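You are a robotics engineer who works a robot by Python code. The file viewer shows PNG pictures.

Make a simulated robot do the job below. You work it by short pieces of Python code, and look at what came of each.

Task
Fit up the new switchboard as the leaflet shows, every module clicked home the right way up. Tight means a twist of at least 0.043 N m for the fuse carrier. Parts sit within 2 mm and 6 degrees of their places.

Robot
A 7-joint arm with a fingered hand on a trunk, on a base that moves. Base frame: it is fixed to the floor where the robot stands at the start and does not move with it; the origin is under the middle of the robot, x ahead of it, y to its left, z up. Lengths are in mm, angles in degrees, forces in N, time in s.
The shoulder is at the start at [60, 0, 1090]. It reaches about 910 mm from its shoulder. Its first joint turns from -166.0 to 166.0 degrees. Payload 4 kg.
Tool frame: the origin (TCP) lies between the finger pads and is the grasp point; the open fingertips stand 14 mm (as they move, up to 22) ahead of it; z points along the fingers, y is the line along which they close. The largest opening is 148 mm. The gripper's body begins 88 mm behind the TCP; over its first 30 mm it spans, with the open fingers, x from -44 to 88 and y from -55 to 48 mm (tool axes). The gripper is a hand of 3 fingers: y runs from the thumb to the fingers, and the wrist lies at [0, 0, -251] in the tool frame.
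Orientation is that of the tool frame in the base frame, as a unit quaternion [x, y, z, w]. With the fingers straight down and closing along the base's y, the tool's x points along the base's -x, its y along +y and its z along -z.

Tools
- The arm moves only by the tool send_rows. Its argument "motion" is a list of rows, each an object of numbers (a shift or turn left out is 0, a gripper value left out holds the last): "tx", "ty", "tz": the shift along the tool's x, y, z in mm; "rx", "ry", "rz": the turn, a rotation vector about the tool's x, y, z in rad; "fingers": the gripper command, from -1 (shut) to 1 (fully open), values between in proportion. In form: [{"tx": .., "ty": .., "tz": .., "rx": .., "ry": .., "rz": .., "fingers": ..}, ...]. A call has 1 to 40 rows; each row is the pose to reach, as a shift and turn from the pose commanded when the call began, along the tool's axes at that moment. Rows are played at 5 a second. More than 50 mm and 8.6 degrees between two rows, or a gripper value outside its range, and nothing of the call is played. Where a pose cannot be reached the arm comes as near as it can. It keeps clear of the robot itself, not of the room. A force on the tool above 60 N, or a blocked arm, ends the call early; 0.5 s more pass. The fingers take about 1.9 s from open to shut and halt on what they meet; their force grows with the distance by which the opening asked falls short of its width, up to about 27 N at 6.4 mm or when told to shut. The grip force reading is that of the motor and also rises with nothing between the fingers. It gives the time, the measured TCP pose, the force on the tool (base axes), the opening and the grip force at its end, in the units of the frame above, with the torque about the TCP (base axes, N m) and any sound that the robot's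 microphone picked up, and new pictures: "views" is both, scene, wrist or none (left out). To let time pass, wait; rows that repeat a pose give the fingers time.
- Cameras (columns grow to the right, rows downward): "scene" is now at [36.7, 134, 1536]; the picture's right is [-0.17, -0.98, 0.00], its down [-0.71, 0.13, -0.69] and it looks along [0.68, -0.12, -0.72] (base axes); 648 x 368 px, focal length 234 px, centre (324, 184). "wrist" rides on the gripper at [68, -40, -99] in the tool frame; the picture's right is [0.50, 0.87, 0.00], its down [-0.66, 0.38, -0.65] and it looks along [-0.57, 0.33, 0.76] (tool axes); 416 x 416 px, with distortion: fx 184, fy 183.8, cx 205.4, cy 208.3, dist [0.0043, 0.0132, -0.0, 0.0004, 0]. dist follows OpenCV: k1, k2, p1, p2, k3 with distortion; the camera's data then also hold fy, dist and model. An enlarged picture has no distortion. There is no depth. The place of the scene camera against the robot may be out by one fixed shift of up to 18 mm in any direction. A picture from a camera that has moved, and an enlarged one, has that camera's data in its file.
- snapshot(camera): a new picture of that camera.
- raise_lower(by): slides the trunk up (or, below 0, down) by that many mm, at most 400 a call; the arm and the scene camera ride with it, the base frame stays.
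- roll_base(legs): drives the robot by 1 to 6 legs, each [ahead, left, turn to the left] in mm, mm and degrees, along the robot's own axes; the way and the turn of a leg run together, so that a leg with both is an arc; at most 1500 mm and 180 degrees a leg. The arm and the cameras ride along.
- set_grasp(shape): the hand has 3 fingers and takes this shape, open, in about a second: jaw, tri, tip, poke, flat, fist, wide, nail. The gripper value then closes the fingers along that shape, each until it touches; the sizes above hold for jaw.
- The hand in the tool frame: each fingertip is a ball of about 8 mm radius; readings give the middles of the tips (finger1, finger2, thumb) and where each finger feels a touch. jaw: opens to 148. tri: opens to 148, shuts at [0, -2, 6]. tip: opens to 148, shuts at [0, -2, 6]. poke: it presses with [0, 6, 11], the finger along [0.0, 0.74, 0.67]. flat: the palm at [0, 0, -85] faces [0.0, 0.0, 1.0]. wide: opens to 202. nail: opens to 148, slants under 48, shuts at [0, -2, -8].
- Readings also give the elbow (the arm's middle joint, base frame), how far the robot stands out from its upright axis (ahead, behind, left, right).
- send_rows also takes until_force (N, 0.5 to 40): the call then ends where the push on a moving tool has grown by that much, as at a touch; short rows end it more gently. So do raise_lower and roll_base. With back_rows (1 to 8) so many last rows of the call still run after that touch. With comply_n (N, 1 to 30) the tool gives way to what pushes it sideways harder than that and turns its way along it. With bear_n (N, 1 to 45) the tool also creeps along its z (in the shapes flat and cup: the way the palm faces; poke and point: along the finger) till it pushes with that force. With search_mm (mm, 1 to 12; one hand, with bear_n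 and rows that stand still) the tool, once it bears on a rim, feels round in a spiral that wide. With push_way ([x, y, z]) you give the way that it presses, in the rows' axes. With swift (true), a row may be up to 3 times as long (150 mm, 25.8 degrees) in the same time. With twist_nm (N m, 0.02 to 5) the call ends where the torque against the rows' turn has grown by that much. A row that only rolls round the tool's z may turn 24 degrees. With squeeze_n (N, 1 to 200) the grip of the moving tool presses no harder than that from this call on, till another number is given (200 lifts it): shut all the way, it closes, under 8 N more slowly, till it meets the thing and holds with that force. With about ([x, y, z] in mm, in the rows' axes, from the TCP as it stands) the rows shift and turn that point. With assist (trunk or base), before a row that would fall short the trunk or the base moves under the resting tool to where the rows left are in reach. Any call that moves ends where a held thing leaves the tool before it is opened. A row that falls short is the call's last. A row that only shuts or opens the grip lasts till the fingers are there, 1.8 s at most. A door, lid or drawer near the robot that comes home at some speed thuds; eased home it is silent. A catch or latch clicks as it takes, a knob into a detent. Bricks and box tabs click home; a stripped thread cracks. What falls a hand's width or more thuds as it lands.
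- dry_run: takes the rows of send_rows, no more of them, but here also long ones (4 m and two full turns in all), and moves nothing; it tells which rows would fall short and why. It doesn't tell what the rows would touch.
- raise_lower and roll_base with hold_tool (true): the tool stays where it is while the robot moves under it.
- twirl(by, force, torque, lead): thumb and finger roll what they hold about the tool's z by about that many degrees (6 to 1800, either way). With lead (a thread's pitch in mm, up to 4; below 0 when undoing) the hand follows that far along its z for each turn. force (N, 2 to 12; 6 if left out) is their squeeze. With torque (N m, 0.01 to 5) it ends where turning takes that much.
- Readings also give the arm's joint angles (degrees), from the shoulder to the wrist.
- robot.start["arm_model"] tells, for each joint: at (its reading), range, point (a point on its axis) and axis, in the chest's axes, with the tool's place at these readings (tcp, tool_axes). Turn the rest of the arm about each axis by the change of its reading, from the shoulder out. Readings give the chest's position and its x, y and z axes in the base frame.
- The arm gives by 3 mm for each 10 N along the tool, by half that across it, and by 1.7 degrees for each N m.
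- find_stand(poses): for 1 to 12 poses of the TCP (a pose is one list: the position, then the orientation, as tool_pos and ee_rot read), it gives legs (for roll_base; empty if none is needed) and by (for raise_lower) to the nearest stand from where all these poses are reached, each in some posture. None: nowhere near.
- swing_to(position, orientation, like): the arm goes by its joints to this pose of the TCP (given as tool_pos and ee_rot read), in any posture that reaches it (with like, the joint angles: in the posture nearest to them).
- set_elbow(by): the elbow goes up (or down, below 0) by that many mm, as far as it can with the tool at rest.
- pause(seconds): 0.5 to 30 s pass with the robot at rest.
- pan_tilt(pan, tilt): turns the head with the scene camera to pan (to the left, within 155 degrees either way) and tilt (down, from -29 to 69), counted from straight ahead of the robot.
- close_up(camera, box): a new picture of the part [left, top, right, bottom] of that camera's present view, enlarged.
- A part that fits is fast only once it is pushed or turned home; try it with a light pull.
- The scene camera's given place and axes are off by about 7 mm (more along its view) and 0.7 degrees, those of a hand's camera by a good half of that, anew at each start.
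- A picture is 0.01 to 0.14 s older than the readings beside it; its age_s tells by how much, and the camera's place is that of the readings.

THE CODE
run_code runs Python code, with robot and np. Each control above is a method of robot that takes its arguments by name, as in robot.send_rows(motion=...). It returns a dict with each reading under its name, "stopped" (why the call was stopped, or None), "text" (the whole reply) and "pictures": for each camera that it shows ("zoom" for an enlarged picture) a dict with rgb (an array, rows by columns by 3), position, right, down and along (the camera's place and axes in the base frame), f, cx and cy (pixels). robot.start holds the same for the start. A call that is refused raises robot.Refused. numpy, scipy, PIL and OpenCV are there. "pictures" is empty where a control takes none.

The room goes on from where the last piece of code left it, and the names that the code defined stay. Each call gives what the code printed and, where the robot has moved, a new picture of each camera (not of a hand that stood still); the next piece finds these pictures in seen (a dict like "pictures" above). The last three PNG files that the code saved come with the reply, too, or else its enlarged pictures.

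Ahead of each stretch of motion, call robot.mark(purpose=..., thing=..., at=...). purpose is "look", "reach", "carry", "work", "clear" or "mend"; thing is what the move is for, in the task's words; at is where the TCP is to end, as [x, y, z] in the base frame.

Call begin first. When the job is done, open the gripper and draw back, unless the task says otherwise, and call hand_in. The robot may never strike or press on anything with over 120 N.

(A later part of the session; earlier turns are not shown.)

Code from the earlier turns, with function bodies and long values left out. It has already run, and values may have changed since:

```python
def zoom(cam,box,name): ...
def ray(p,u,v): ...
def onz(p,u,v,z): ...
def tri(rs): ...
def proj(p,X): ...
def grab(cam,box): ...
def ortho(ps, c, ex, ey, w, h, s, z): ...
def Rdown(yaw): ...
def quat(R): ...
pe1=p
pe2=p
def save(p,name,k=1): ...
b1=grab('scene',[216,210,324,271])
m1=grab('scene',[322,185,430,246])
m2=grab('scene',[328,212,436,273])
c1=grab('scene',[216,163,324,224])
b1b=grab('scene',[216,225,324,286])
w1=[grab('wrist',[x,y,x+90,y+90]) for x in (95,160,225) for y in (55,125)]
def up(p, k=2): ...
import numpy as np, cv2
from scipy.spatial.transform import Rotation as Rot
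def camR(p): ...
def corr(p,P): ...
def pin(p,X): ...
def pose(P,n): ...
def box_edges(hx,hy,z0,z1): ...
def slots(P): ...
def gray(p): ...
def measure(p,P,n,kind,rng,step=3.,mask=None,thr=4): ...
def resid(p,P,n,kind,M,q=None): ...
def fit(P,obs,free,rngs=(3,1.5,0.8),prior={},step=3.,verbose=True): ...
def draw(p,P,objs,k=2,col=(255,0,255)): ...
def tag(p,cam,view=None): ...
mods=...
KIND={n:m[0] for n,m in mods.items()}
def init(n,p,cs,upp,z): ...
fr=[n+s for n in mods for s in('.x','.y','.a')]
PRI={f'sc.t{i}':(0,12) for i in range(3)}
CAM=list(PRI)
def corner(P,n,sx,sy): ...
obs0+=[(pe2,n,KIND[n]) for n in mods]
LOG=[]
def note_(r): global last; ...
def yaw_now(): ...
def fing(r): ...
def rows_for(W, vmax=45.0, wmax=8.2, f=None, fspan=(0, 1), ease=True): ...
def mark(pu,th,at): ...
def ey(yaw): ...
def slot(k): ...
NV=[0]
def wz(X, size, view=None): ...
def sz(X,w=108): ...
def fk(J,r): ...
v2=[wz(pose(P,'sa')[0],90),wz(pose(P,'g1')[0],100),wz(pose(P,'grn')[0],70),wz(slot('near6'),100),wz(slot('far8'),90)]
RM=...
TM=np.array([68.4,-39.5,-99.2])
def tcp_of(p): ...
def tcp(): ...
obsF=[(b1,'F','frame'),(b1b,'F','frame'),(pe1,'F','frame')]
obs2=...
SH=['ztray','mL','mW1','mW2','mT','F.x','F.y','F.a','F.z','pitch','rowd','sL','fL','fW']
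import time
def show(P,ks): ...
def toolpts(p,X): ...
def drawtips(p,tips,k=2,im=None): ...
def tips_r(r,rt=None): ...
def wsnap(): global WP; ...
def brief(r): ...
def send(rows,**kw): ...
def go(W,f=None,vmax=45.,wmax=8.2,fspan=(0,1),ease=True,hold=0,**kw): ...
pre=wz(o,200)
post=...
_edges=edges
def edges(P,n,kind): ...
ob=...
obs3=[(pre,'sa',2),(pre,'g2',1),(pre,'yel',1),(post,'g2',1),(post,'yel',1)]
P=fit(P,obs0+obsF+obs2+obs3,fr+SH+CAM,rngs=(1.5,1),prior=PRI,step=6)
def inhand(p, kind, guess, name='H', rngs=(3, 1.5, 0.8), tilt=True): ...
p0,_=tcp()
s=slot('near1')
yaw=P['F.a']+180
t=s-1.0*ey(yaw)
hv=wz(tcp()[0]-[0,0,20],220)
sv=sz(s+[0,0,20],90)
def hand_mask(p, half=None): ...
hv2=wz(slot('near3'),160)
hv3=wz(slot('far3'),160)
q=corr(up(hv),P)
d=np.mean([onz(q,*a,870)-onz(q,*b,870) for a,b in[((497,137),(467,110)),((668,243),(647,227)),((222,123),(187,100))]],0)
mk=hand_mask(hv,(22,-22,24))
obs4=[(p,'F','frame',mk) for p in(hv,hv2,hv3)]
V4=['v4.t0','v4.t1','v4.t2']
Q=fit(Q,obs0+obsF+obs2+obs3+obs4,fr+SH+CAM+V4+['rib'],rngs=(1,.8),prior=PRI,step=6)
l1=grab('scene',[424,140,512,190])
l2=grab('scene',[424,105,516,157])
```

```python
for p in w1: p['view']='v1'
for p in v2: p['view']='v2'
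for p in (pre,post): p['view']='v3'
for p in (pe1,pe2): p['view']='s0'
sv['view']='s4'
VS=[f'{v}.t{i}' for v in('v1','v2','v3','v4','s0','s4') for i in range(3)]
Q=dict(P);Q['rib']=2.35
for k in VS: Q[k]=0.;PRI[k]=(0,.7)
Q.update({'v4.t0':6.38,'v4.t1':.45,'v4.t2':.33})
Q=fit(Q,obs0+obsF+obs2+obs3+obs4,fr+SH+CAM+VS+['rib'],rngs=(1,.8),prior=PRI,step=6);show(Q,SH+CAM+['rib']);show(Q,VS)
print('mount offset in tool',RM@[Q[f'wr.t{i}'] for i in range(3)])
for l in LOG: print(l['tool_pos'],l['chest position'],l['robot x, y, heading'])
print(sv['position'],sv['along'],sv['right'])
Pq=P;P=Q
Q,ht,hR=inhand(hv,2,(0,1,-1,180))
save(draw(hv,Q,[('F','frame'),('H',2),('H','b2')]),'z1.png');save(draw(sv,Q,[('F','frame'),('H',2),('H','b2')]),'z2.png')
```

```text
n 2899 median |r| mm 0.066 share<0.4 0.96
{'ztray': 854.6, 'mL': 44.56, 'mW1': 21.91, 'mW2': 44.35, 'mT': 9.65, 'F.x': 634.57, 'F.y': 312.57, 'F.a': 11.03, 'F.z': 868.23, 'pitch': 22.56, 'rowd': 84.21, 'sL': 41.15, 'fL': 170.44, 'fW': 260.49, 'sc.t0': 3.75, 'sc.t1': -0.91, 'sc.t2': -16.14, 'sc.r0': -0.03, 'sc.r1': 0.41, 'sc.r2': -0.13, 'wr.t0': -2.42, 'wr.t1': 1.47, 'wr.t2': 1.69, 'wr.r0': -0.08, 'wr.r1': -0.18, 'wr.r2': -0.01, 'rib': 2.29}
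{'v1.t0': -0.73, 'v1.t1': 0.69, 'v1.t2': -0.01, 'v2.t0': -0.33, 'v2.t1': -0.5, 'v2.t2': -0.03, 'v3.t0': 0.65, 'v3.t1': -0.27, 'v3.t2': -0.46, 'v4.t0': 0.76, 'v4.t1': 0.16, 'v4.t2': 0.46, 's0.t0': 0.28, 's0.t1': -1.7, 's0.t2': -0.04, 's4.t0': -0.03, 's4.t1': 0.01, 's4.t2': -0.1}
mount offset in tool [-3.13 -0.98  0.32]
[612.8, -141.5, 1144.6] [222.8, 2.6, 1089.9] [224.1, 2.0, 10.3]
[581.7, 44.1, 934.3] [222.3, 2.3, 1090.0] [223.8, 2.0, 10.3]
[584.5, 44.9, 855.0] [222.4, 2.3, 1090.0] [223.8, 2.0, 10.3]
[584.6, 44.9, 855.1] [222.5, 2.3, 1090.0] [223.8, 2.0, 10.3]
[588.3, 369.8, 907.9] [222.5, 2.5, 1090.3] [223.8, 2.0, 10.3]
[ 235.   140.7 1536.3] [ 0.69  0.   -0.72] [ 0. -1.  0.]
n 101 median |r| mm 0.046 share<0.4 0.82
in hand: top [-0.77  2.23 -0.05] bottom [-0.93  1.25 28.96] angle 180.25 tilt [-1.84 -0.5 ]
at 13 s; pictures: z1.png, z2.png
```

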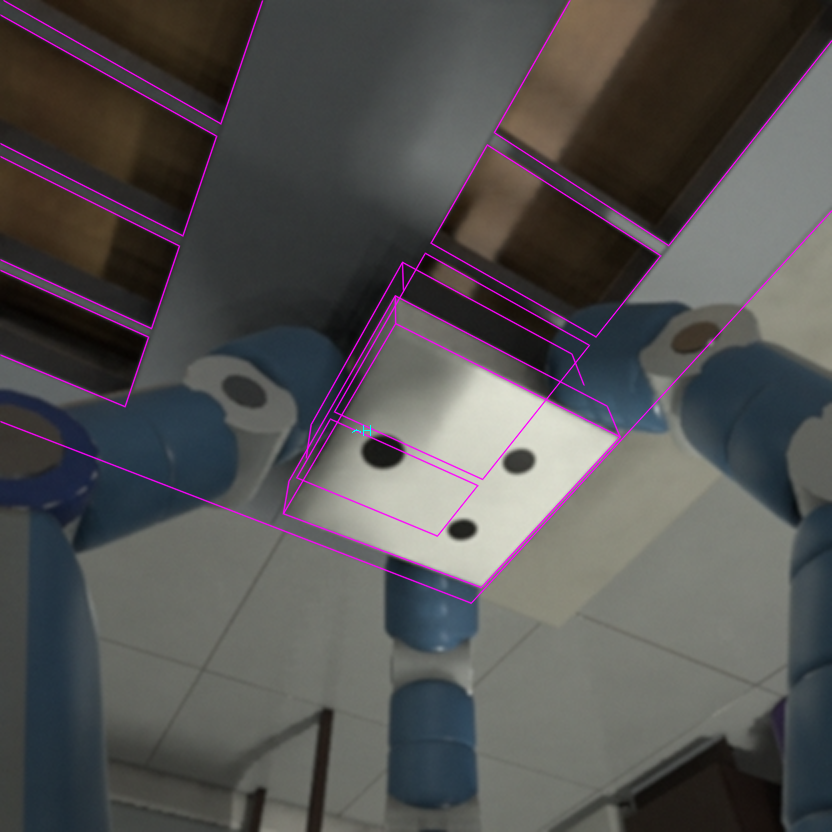

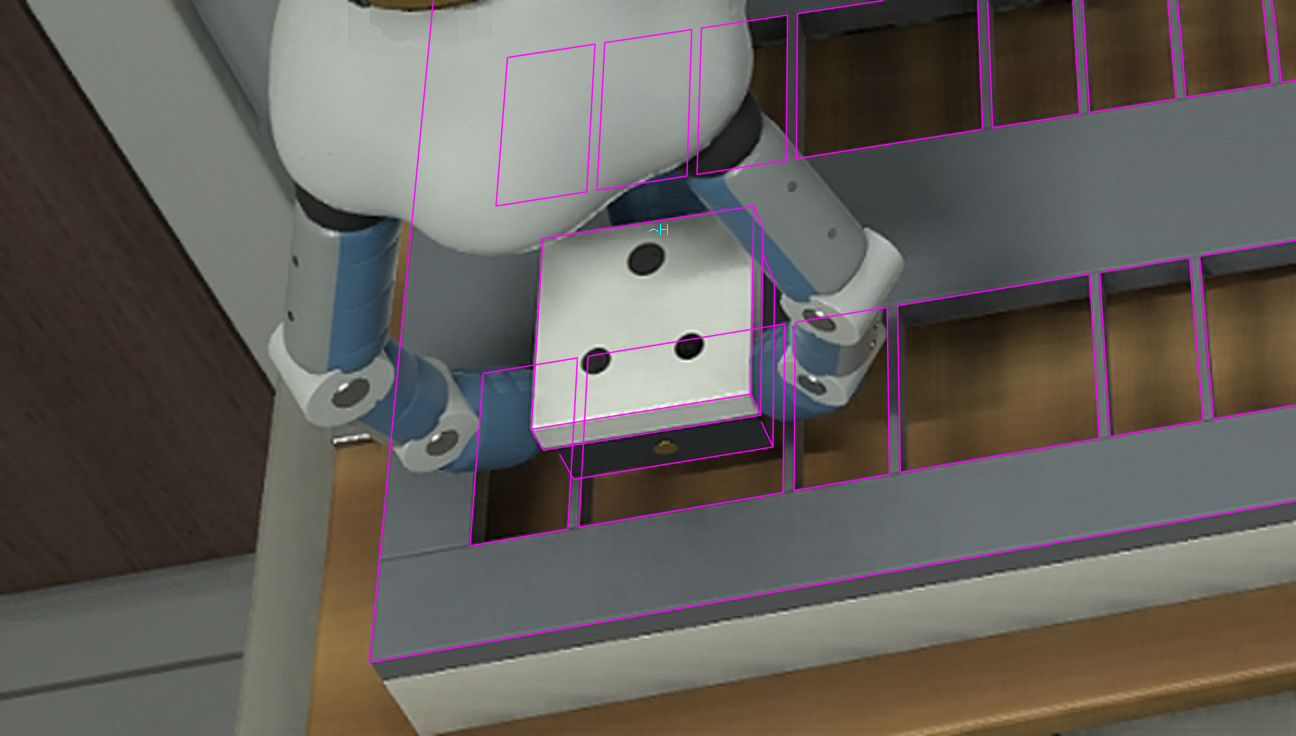

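```python
mv3=r'''
PLACED={}
def board_mask(base,extra=()):
    boxes=[]
    o,R=pose(P,'F')
    for k,n in PLACED.items():
        x,y,w=slots(P)[k];boxes.append((np.array([x-23.5,y-w*11.25-1,-1]),np.array([x+23.5,y+w*11.25+1,11])))
    def m(X,q):
        if base is not None and not base(X,q): return False
        a=R.T@(X-o);d=R.T@(q['position']-X)
        for lo,hi in boxes:
            t1=(lo-a)/d;t2=(hi-a)/d
            if max(np.minimum(t1,t2).max(),0)<=np.maximum(t1,t2).min(): return False
        return True
    return m
def newview(ps):
    NV[0]+=1;v='n%d'%NV[0]
    for p in ps: p['view']=v;p['tcp']=tcp();p['tips']=last['fingertips']
    for i in range(3): P[f'{v}.t{i}']=0.
    return [f'{v}.t{i}' for i in range(3)]
ALL=[]
def board_views(k,half):
    global P
    s=slot(k);a,R=tcp();c=a+R@TM;c[2]=s[2]
    ws=[wz(a+R@[0,0,10],150),wz((s+c)/2+[0,0,0],170),wz(c+ey(P['F.a']+90)*30,120),wz(c-ey(P['F.a']+90)*30,120)]
    sv=sz(s+[0,0,20],100)
    vw=newview(ws);vs=newview([sv])
    mw=board_mask(hand_mask(ws[0],half));ms=board_mask(hand_mask(sv,half))
    ow=[(p,'F','frame',mw) for p in ws];os_=[(sv,'F','frame',ms)]
    P=fit(P,ow,vw,rngs=(1.6,.8),prior={k:(0,1) for k in vw},step=4)
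    P=fit(P,os_,vs,rngs=(1.2,.7),prior={k:(0,.3) for k in vs},step=4)
    print('view offsets',np.array([P[k] for k in vw]),np.array([P[k] for k in vs]))
    ALL.append((ow+os_,vw,vs));return ws,sv
def held(k,kind,guess,pics=True):
    half=(22,guess[1]-22,guess[1]+22) if kind==2 else (11,guess[1]-22,guess[1]+22)
    ws,sv=board_views(k,half);w=ws[0]
    a,R=tcp();a=a+[P[f"{w['view']}.t{i}"] for i in range(3)];o=a+R@np.array(guess[:3]);yaw=yaw_now()
    Q=dict(P);Q.update({'H.x':o[0],'H.y':o[1],'H.z':o[2],'H.a':yaw+guess[3],'H.rx':0.,'H.ry':0.})
    fm=[finger_mask(p) for p in(w,sv)]
    ob=[(p,'H',kind,m) for p,m in zip((w,sv),fm)];bb=[(p,'H','b%d'%kind,m) for p,m in zip((w,sv),fm)]
    fr=['H.x','H.y','H.z','H.a','H.rx','H.ry']
    Q=fit(Q,ob,fr[:4],rngs=(2.5,),step=2,verbose=False)
    Q=fit(Q,ob+bb,fr,rngs=(1.5,.8),step=2,prior={'H.rx':(0,1.5),'H.ry':(0,1.5)})
    o,Rm=pose(Q,'H');b=o-Rm[:,2]*P['mH'];s=slot(k);RF=pose(P,'F')[1]
    da=(P['F.a']-Q['H.a']+180)%360-180;top=R.T@(o-a)
    print('in hand top',top,'| bottom minus slot (up,left,z)',RF.T@(b-s),'turn needed %.2f'%da,'tilt',np.degrees((RF.T@Rm)[:2,2]))
    if pics:
        ob=[('F','frame'),('H',kind),('H','b%d'%kind)];save(draw(w,Q,ob),'z1.png');save(draw(sv,Q,ob),'z2.png')
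    return dict(b=b,s=s,da=da,Rm=Rm,top=top,a=a,R=R,g=(*top,Q['H.a']-yaw),w=w,sv=sv)
def finger_mask(p):
    a,R=p['tcp'];tips=np.array(p['tips']);segs=[]
    for t in tips:
        d=t[:2]/np.linalg.norm(t[:2]);r=np.linalg.norm(t[:2])
        ch=[np.r_[d*(r+3),t[2]],np.r_[d*(r+8),-13],np.r_[d*(45+0.5*r),-44],np.r_[d*38,-90]]
        for u,v in zip(ch[:-1],ch[1:]):
            for s in np.linspace(0,1,6): segs.append((u+(v-u)*s,11.5))
    for z in(-110,-135): segs.append((np.array([0,0,z]),50.))
    if p['cam']=='sc':
        segs.append((TM,20.))
        for z in(-170,-210,-250): segs.append((np.array([0,0,z]),42.))
    C=a+np.array([s[0] for s in segs])@R.T;rad=np.array([s[1] for s in segs])
    def m(X,q):
        v=X-q['position'];L=np.linalg.norm(v);v=v/L;w=C-q['position'];t=w@v
        return not((np.linalg.norm(w-t[:,None]*v,axis=1)<rad)&(t>20)&(t<L+4)).any()
    return m
def rel(dv,dR=None,n=1,f=None,about=None):
    # rows for a base-frame shift dv of the point 'about' (base) and a base-frame turn dR (rotvec)
    a,R=tcp();dR=np.zeros(3) if dR is None else np.array(dR,float);dv=np.array(dv,float);out=[]
    for i in range(1,n+1):
        s=i/n;d=dv*s
        if about is not None: d=d+Rot.from_rotvec(dR*s).apply(a-about)-(a-about)
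        row=dict(zip(('tx','ty','tz','rx','ry','rz'),map(float,[*(R.T@d),*(R.T@dR*s)])))
        if f is not None: row['fingers']=f
        out.append(row)
    return out
def align(h,gap,tiltmin=1.0,n=2):
    dv=h['s']+[0,0,gap]-h['b'];dR=np.array([0,0,np.radians(h['da'])]);tl=np.cross(h['Rm'][:,2],[0,0,1])
    if np.degrees(np.linalg.norm(tl))>tiltmin: dR=dR+tl
    b=h['b']-h['a']+tcp()[0]
    return send(rel(dv,dR,n,about=b))
'''
open('mv3.py','w').write(mv3);exec(mv3)
h=held('near1',2,(-0.8,2.2,0,180),pics=False)
align(h,2.5)
h=held('near1',2,h['g'])
```

```text
n 169 median |r| mm 0.062 share<0.4 0.97
n 237 median |r| mm 0.034 share<0.4 1.0
view offsets [0.7  0.16 0.52] [ 0.18  0.15 -0.28]
n 135 median |r| mm 0.06 share<0.4 1.0
in hand top [-0.69  2.84  0.18] | bottom minus slot (up,left,z) [ 5.89 -0.48  9.86] turn needed 0.37 tilt [-2.14  0.13]
2 rows t 13.7 tcp [582.38 368.86 902.07] yaw 190.92 tilt [-2.14 -0.42] F [0.1, 0.1, -0.6] M [0.0, -0.01, -0.02] w 42.6 ff 13.6 stop None
   tips [[27.2, 16.0, 5.8], [-26.2, 15.8, 6.4], [0.2, -25.0, 5.0]] J [-4.8, 42.9, 47.4, 100.9, -36.0, 54.6, -113.6]
   touch: [[21.4, 15.1, 5.5], [-21.3, 16.2, 5.9], [0.6, -19.7, 5.3]]
n 138 median |r| mm 0.027 share<0.4 0.99
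n 219 median |r| mm 0.031 share<0.4 1.0
view offsets [-0.66  0.46 -1.43] [ 0.11  0.15 -0.2 ]
n 148 median |r| mm 0.102 share<0.4 0.95
in hand top [-0.79  2.65  0.6 ] | bottom minus slot (up,left,z) [-2.49 -1.08  2.91] turn needed -0.16 tilt [1.81 0.06]
at 14 s; pictures: scene, wrist, z1.png, z2.png
```

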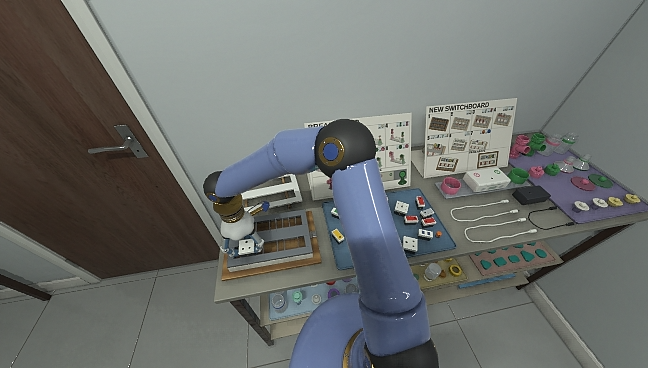

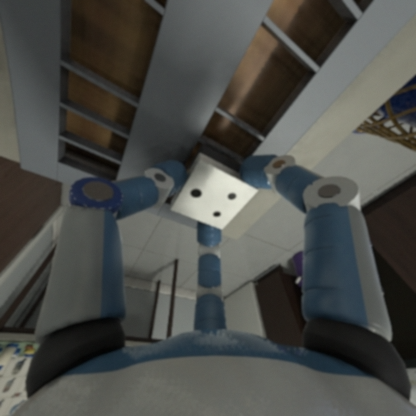

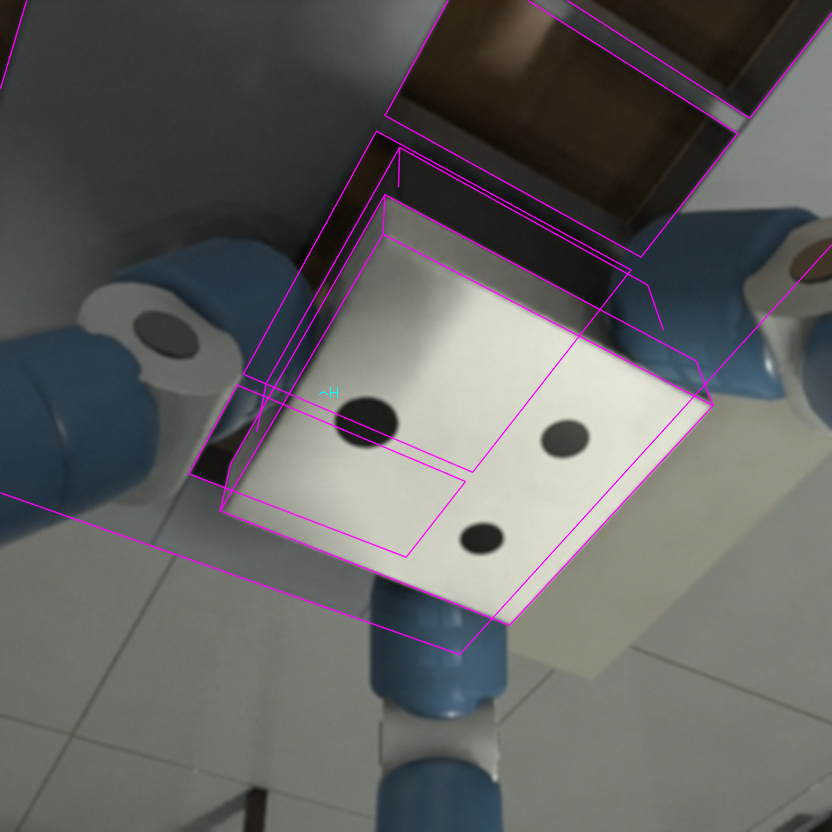

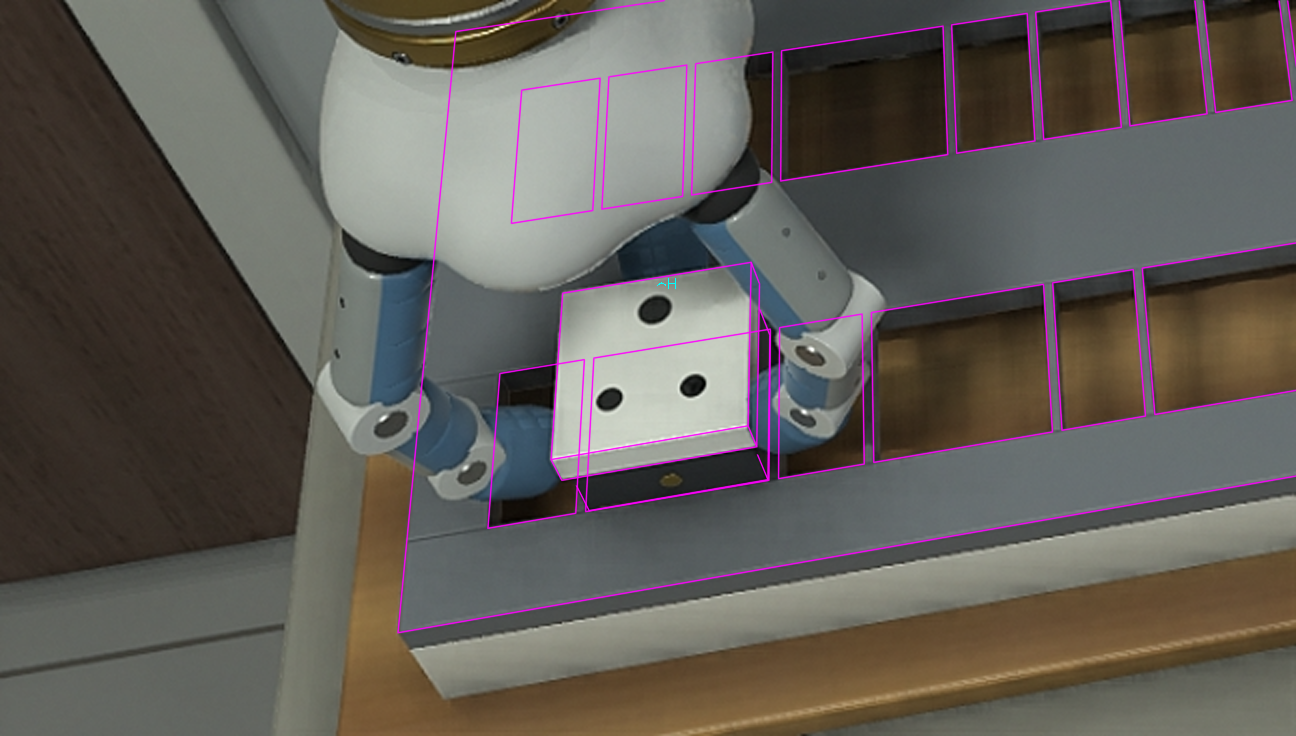

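```python
def corr(p,P):
    k=p['cam'];R=camR(p)
    t=np.array([P[k+'.t%d'%i] for i in range(3)]);w=np.radians([P[k+'.r%d'%i] for i in range(3)])
    o=np.array(p['position'])+R@t;R2=R@Rot.from_rotvec(w).as_matrix()
    v=p.get('view')
    if v is not None and v+'.t0' in P:
        o=o+np.array([P[v+'.t%d'%i] for i in range(3)])
        if v+'.r0' in P: R2=Rot.from_rotvec(np.radians([P[v+'.r%d'%i] for i in range(3)])).as_matrix()@R2
    return dict(p,position=o,right=R2[:,0],down=R2[:,1],along=R2[:,2])
def vkeys(v):
    ks=[f'{v}.{c}{i}' for c in 'tr' for i in range(3)]
    for k in ks: P.setdefault(k,0.)
    return ks
def vpri(ks,st,sr): return {k:(0,st if '.t' in k else sr) for k in ks}
for p in (b1,b1b,m1,m2,c1): p['view']='s1'
VW=sum([vkeys(v) for v in('v1','v2','v3','v4','n3')],[]);VSC=sum([vkeys(v) for v in('s1','s4','n4')],[])
PRI.update(vpri(VW,.8,.15));PRI.update(vpri(VSC,.3,.03))
obsA=[o for o in obs0+obsF+obs2+obs3+obs4+ALL[1][0] if o[0].get('view')!='s0']
t0=time.time()
P=fit(P,obsA,fr+SH+CAM+VW+VSC+['rib'],rngs=(.9,),prior=PRI,step=6);show(P,SH+CAM+['rib']);show(P,VW+VSC);print(time.time()-t0)
print('mount offset in tool',RM@[P[f'wr.t{i}'] for i in range(3)])
```

```text
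n 2713 median |r| mm 0.061 share<0.4 0.97
{'ztray': 854.59, 'mL': 44.52, 'mW1': 21.87, 'mW2': 44.31, 'mT': 9.7, 'F.x': 634.21, 'F.y': 312.68, 'F.a': 11.11, 'F.z': 868.7, 'pitch': 22.52, 'rowd': 84.08, 'sL': 41.11, 'fL': 170.15, 'fW': 260.08, 'sc.t0': 3.88, 'sc.t1': -1.12, 'sc.t2': -15.16, 'sc.r0': -0.05, 'sc.r1': 0.36, 'sc.r2': -0.19, 'wr.t0': -2.24, 'wr.t1': 1.77, 'wr.t2': 2.24, 'wr.r0': -0.03, 'wr.r1': -0.12, 'wr.r2': -0.08, 'rib': 2.26}
{'v1.t0': 0.0, 'v1.t1': 0.12, 'v1.t2': -0.29, 'v1.r0': 0.12, 'v1.r1': 0.01, 'v1.r2': 0.01, 'v2.t0': -0.42, 'v2.t1': -0.3, 'v2.t2': 0.46, 'v2.r0': 0.03, 'v2.r1': 0.05, 'v2.r2': 0.04, 'v3.t0': 0.46, 'v3.t1': 0.08, 'v3.t2': -0.23, 'v3.r0': -0.03, 'v3.r1': 0.02, 'v3.r2': 0.04, 'v4.t0': 0.68, 'v4.t1': -0.1, 'v4.t2': 0.91, 'v4.r0': 0.04, 'v4.r1': -0.04, 'v4.r2': -0.05, 'n3.t0': -0.67, 'n3.t1': 0.23, 'n3.t2': -0.9, 'n3.r0': 0.03, 'n3.r1': -0.03, 'n3.r2': -0.04, 's1.t0': -0.06, 's1.t1': -0.08, 's1.t2': 0.07, 's1.r0': 0.0, 's1.r1': -0.0, 's1.r2': -0.0, 's4.t0': -0.04, 's4.t1': 0.01, 's4.t2': 0.02, 's4.r0': -0.01, 's4.r1': 0.0, 's4.r2': 0.0, 'n4.t0': 0.09, 'n4.t1': 0.07, 'n4.t2': -0.08, 'n4.r0': 0.0, 'n4.r1': 0.0, 'n4.r2': 0.0}
10.395984888076782
mount offset in tool [-3.55 -0.54  0.54]
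at 14 s; pictures: none, as the robot has not moved
```

```python
def held_fit(k,kind,guess,w,sv,pics=True,sig=.25,free_tilt=False):
    a,R=w['tcp'];a=a+[P[f"{w['view']}.t{i}"] for i in range(3)];o=a+R@np.array(guess[:3]);yaw=np.degrees(np.arctan2(R[1,1],R[0,1]))
    A=yaw+guess[3];zl=Rot.from_euler('z',-A,degrees=True).apply(-R[:,2]);rx,ry=-np.degrees(zl[1]),np.degrees(zl[0])
    Q=dict(P);Q.update({'H.x':o[0],'H.y':o[1],'H.z':o[2],'H.a':A,'H.rx':rx,'H.ry':ry})
    ps=[p for p in(w,sv) if p is not None];fm=[finger_mask(p) for p in ps]
    ob=[(p,'H',kind,m) for p,m in zip(ps,fm)];bb=[(p,'H','b%d'%kind,m) for p,m in zip(ps,fm)]
    fr=['H.x','H.y','H.z','H.a','H.rx','H.ry']
    Q=fit(Q,ob,fr[:4],rngs=(2.2,1.2),step=2,verbose=False)
    Q=fit(Q,ob+bb,fr,rngs=(1.2,.7),step=2,prior={'H.rx':(rx,sig),'H.ry':(ry,sig)})
    o,Rm=pose(Q,'H');b=o-Rm[:,2]*P['mH'];s=slot(k);RF=pose(P,'F')[1]
    da=(P['F.a']-Q['H.a']+180)%360-180;top=R.T@(o-a)
    print('in hand top',top,'| bottom minus slot (up,left,z)',RF.T@(b-s),'turn needed %.2f'%da,'tilt',np.degrees((RF.T@Rm)[:2,2]),'vs hand',np.array([Q['H.rx']-rx,Q['H.ry']-ry]))
    if pics:
        ob=[('H',kind),('H','b%d'%kind)];save(draw(w,Q,ob),'z1.png')
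        if sv is not None: save(draw(sv,Q,ob),'z2.png')
    return dict(b=b,s=s,da=da,Rm=Rm,top=top,a=a,R=R,g=(*top,Q['H.a']-yaw),w=w,sv=sv)
def held(k,kind,guess,**kw):
    half=(22,guess[1]-22,guess[1]+22) if kind==2 else (11,guess[1]-22,guess[1]+22)
    ws,sv=board_views(k,half);return held_fit(k,kind,guess,ws[0],sv,**kw)
hv['tips']=sv['tips']=last['fingertips'];post['tips']=last['fingertips']
held_fit('near1',2,(-0.8,2.2,0,180),post,None,pics=False)
held_fit('near1',2,(-0.8,2.2,0,180),hv,sv,pics=False)
held_fit('near1',2,(-0.8,2.2,0,180),h['w'],h['sv'],pics=False,sig=3)
held_fit('near1',2,(-0.8,2.2,0,180),h['w'],None,pics=False)
h=held_fit('near1',2,(-0.8,2.2,0,180),h['w'],h['sv'])
```

```text
n 81 median |r| mm 0.045 share<0.4 0.91
in hand top [-0.92  1.22  0.51] | bottom minus slot (up,left,z) [ -57.19 -319.11  -42.17] turn needed 160.87 tilt [ 0.35 -0.06] vs hand [ 0.29 -0.22]
n 132 median |r| mm 0.11 share<0.4 0.95
in hand top [-1.07  2.91  0.32] | bottom minus slot (up,left,z) [ 5.55 -0.36  9.62] turn needed 0.27 tilt [-1.01  0.12] vs hand [ 0.04 -1.06]
n 151 median |r| mm 0.081 share<0.4 0.95
in hand top [-1.05  2.9   0.71] | bottom minus slot (up,left,z) [-2.45 -1.08  2.87] turn needed -0.19 tilt [1.82 0.1 ] vs hand [-0.09 -0.36]
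n 81 median |r| mm 0.029 share<0.4 0.98
in hand top [-0.9   2.79  0.5 ] | bottom minus slot (up,left,z) [-2.26 -1.27  3.07] turn needed -0.34 tilt [1.68 0.18] vs hand [-0.16 -0.5 ]
n 151 median |r| mm 0.101 share<0.4 0.98
in hand top [-1.06  2.87  0.74] | bottom minus slot (up,left,z) [-2.53 -1.05  2.85] turn needed -0.22 tilt [2.02 0.07] vs hand [-0.05 -0.16]
at 14 s; pictures: z1.png, z2.png
```

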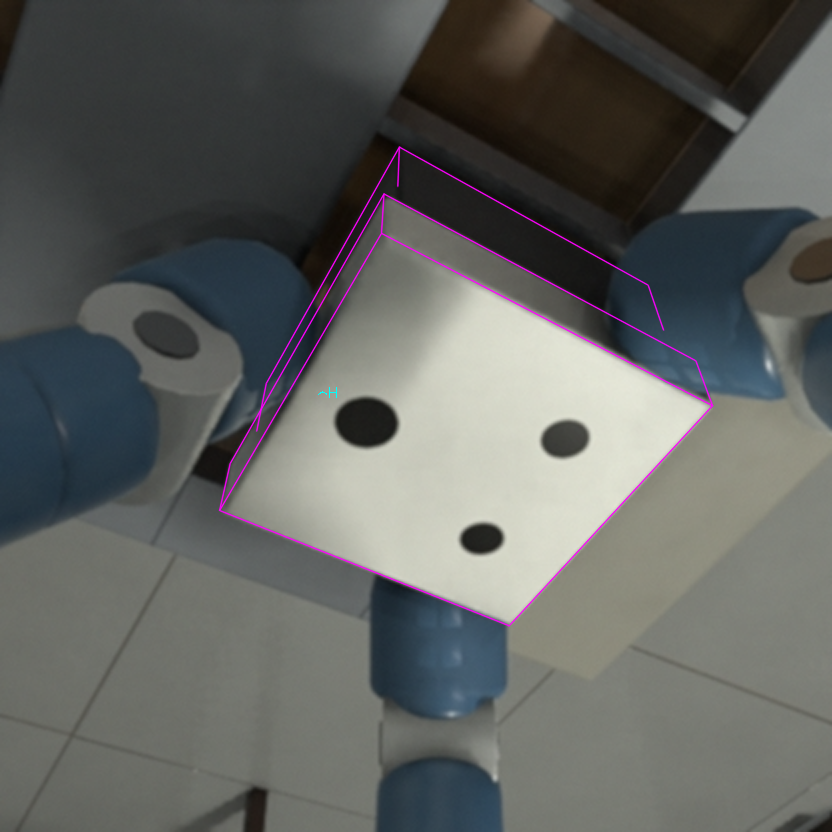

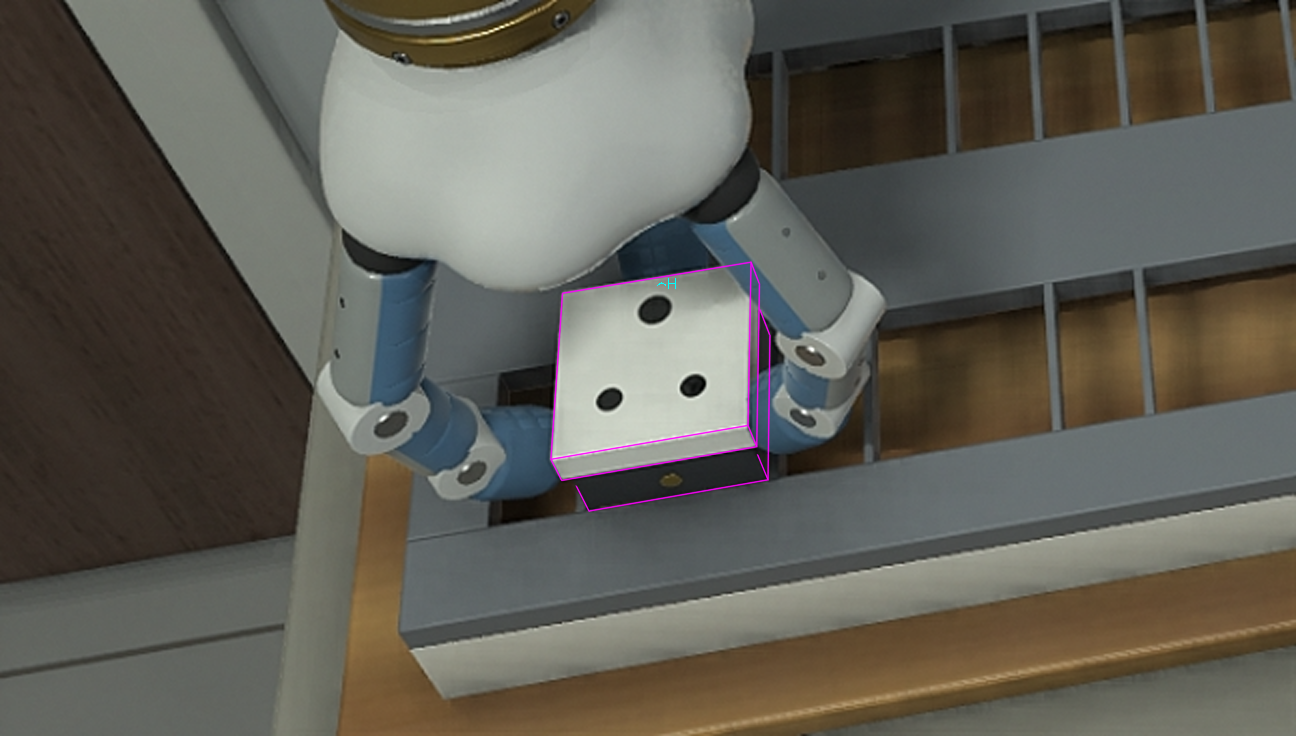

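```python
align(h,2.0,n=2)
h=held('near1',2,h['g'])
```

```text
2 rows t 14.5 tcp [582.78 371.04 900.97] yaw 190.83 tilt [-0.33 -0.12] F [-0.1, 0.2, -0.9] M [-0.03, -0.02, -0.03] w 42.0 ff 13.7 stop None
   tips [[27.2, 16.0, 5.8], [-26.2, 15.8, 6.4], [0.2, -25.0, 5.0]] J [-5.5, 42.1, 46.7, 102.0, -37.3, 53.0, -112.1]
   touch: [[21.6, 16.2, 5.3], [-22.3, 15.6, 6.8], [-0.2, -19.3, 5.3]]
n 144 median |r| mm 0.044 share<0.4 1.0
n 220 median |r| mm 0.033 share<0.4 1.0
view offsets [ 0.49 -0.26 -0.74] [ 0.1   0.13 -0.18]
n 126 median |r| mm 0.054 share<0.4 0.92
in hand top [-0.92  2.96  0.65] | bottom minus slot (up,left,z) [0.34 0.12 1.88] turn needed 0.08 tilt [-0.1   0.19] vs hand [-0.13 -0.45]
at 15 s; pictures: scene, wrist, z1.png, z2.png
```

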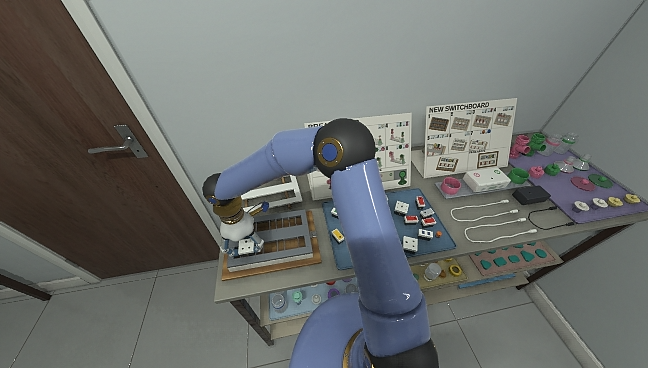

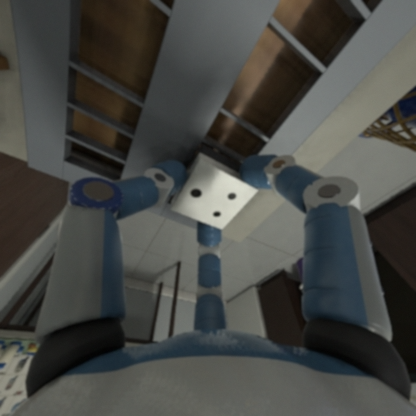

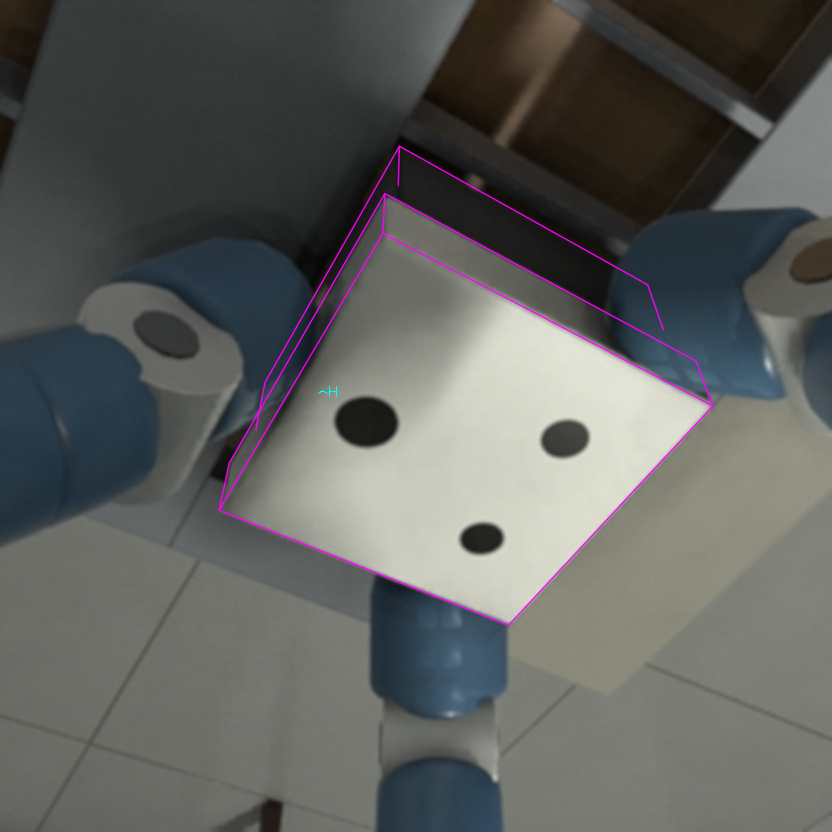

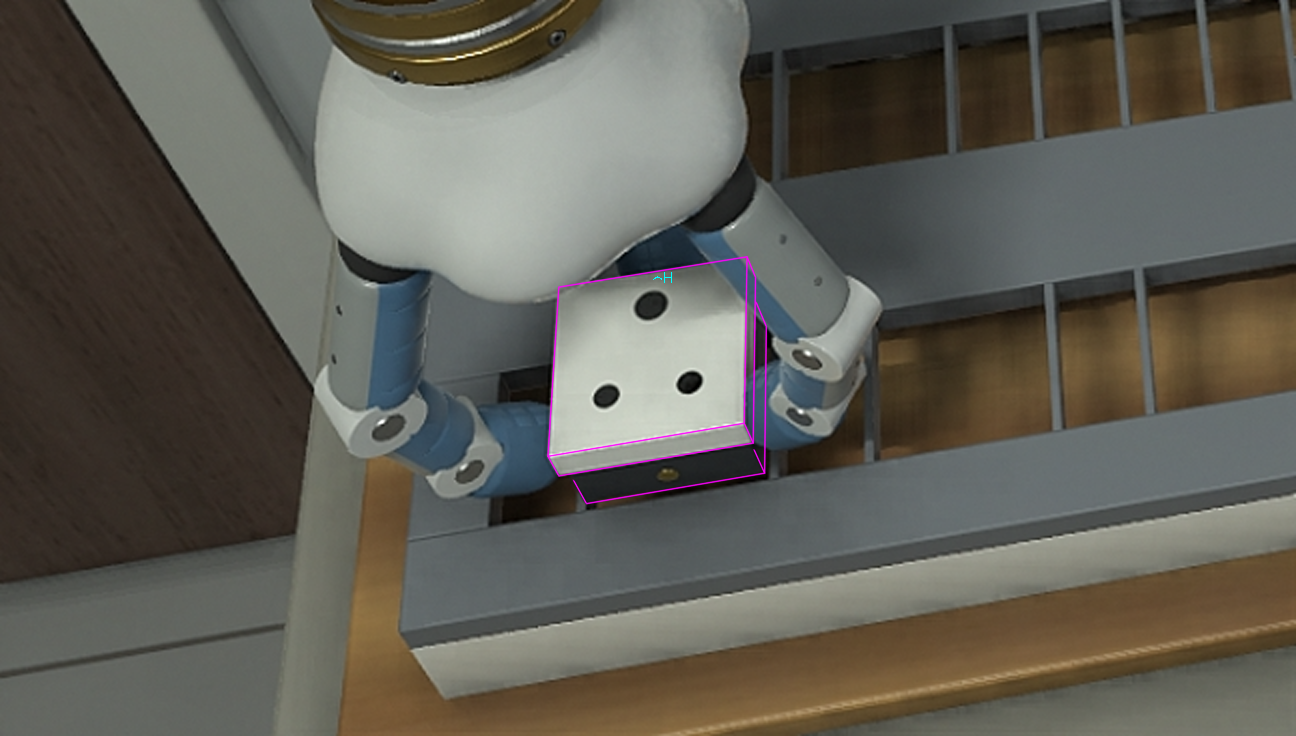

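```python
RF=pose(P,'F')[1]
r=send(rel(np.array([0,0,-15.])-0.2*RF[:,0],n=5),until_force=5)
h=held('near1',2,h['g'])
```

```text
5 rows t 15.9 tcp [582.98 371.69 886.24] yaw 190.78 tilt [-0.36 -0.18] F [3.2, 0.3, 0.6] M [-0.02, -0.06, 0.0] w 41.8 ff 13.2 stop None
   tips [[27.2, 16.0, 5.8], [-26.2, 15.8, 6.4], [-0.6, -25.9, 5.5]] J [-6.3, 43.2, 45.6, 102.5, -38.4, 51.4, -111.1]
   touch: [[21.7, 15.3, 6.2], [-22.4, 16.1, 5.8], [0.2, -19.8, 6.4]]
n 129 median |r| mm 0.044 share<0.4 0.98
n 202 median |r| mm 0.03 share<0.4 0.99
view offsets [-0.67 -0.75  0.82] [ 0.13  0.08 -0.17]
n 102 median |r| mm 0.031 share<0.4 0.91
in hand top [-0.98  2.78  0.68] | bottom minus slot (up,left,z) [ -0.55   0.64 -11.32] turn needed -0.01 tilt [ 0.2  -0.05] vs hand [ 0.16 -0.19]
at 16 s; pictures: scene, wrist, z1.png, z2.png
```

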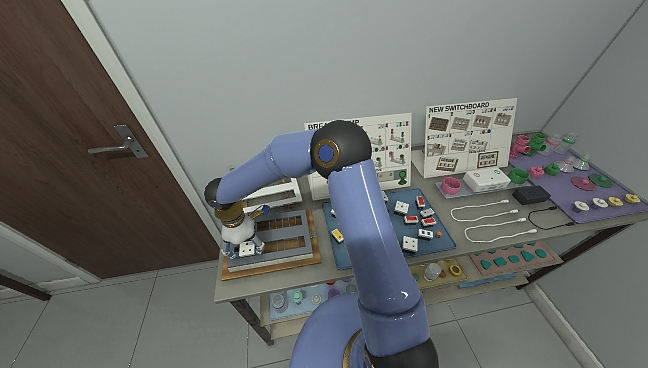

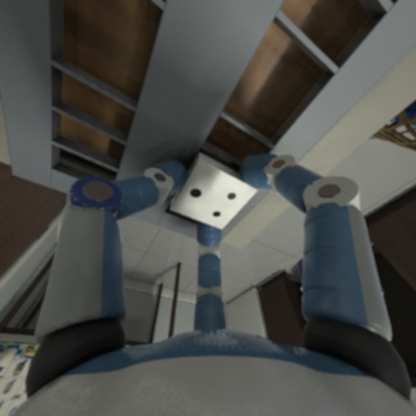

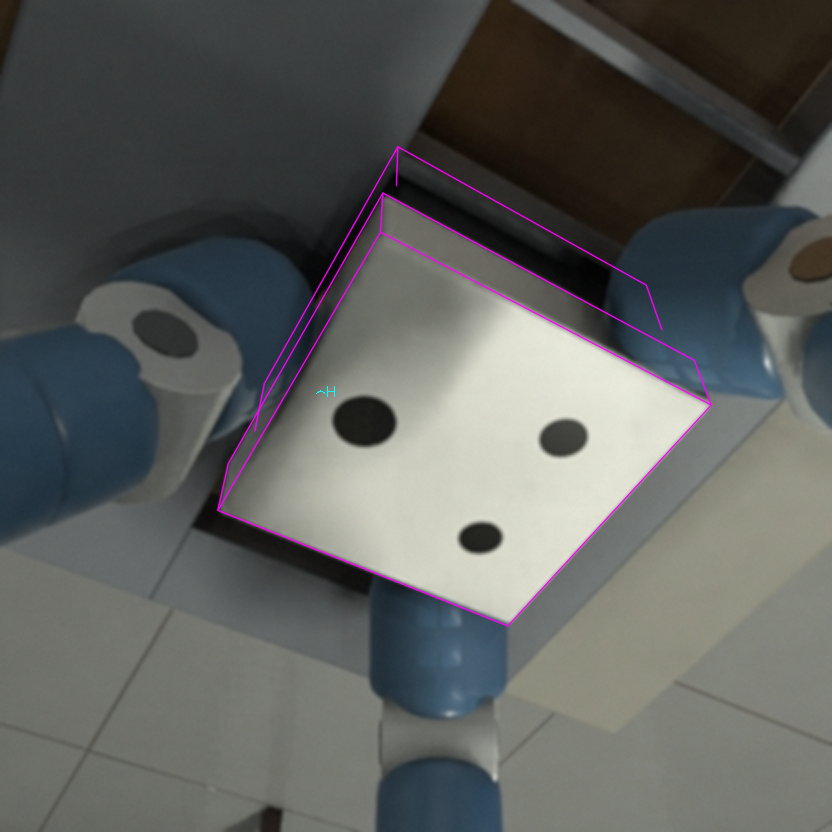

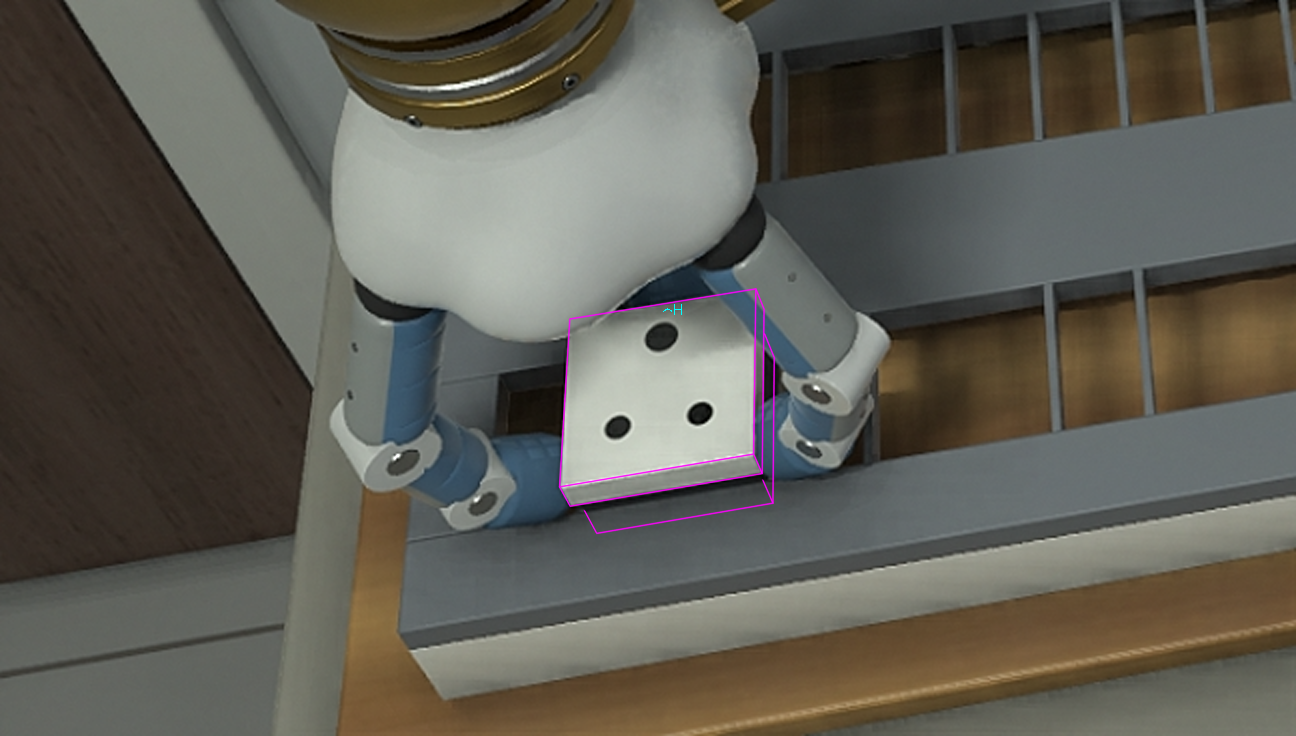

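```python
s=slot('near1')
mark('work','socket module',[s[0],s[1],s[2]+23])
top=h['top']
r=send([{'fingers':fing(38)},{'tz':-8},{'tz':-16,'fingers':fing(36)},{'tx':top[0]/2,'ty':top[1]/2,'tz':-18,'fingers':-1},{'tx':top[0],'ty':top[1],'tz':-17},{'tx':top[0],'ty':top[1],'tz':-16},{'tx':top[0],'ty':top[1],'tz':-15}])
def seat(k,kind,z0=11.,pics=True,tilt=True):
    ws,sv=board_views(k,None);s=slot(k)
    Q=dict(P);Q.update({'H.x':s[0],'H.y':s[1],'H.z':s[2]+z0,'H.a':P['F.a'],'H.rx':0.,'H.ry':0.})
    ps=[ws[0],sv];ob=[(p,'H',kind,board_mask(hand_mask(p))) for p in ps]
    best=None
    for z in np.arange(8.5,22,0.75):
        Q['H.z']=s[2]+z;sc=0
        for p,n,kd,m in ob:
            M=measure(p,Q,n,kd,.7,3,m,thr=8)
            if len(M): sc+=np.exp(-(resid(p,Q,n,kd,M)/.5)**2).sum()
        if best is None or sc>best[0]: best=(sc,z)
    Q['H.z']=s[2]+best[1]
    Q=fit(Q,ob,['H.x','H.y','H.z','H.a','H.rx','H.ry'],rngs=(1.2,.7),step=2,prior={'H.rx':(0,1),'H.ry':(0,1)})
    o,Rm=pose(Q,'H');RF=pose(P,'F')[1]
    print(k,'top minus slot',RF.T@(o-s),'turn %.2f'%(Q['H.a']-P['F.a']),'tilt',np.degrees((RF.T@Rm)[:2,2]))
    if pics: save(draw(ws[0],Q,[('H',kind)]),'z1.png');save(draw(sv,Q,[('H',kind)]),'z2.png')
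    return o,ws,sv
o,_,_=seat('near1',2)
```

```text
7 rows t 18.6 tcp [579.99 372.36 901.14] yaw 190.78 tilt [-0.36 -0.08] F [-0.3, 0.1, -0.7] M [0.04, 0.01, -0.01] w 23.5 ff 0.0 stop None
   tips [[19.3, 10.5, 6.8], [-17.7, 10.8, 6.1], [0.1, -18.2, 6.2]] J [-5.7, 41.7, 46.8, 102.3, -37.1, 53.0, -111.7]
n 170 median |r| mm 0.063 share<0.4 0.96
n 237 median |r| mm 0.028 share<0.4 0.95
view offsets [-0.33 -0.77  0.28] [ 0.07  0.03 -0.15]
n 56 median |r| mm 0.022 share<0.4 1.0
near1 top minus slot [ 0.11  0.27 10.36] turn -0.34 tilt [-0.38  0.48]
at 19 s; pictures: scene, wrist, z1.png, z2.png
```

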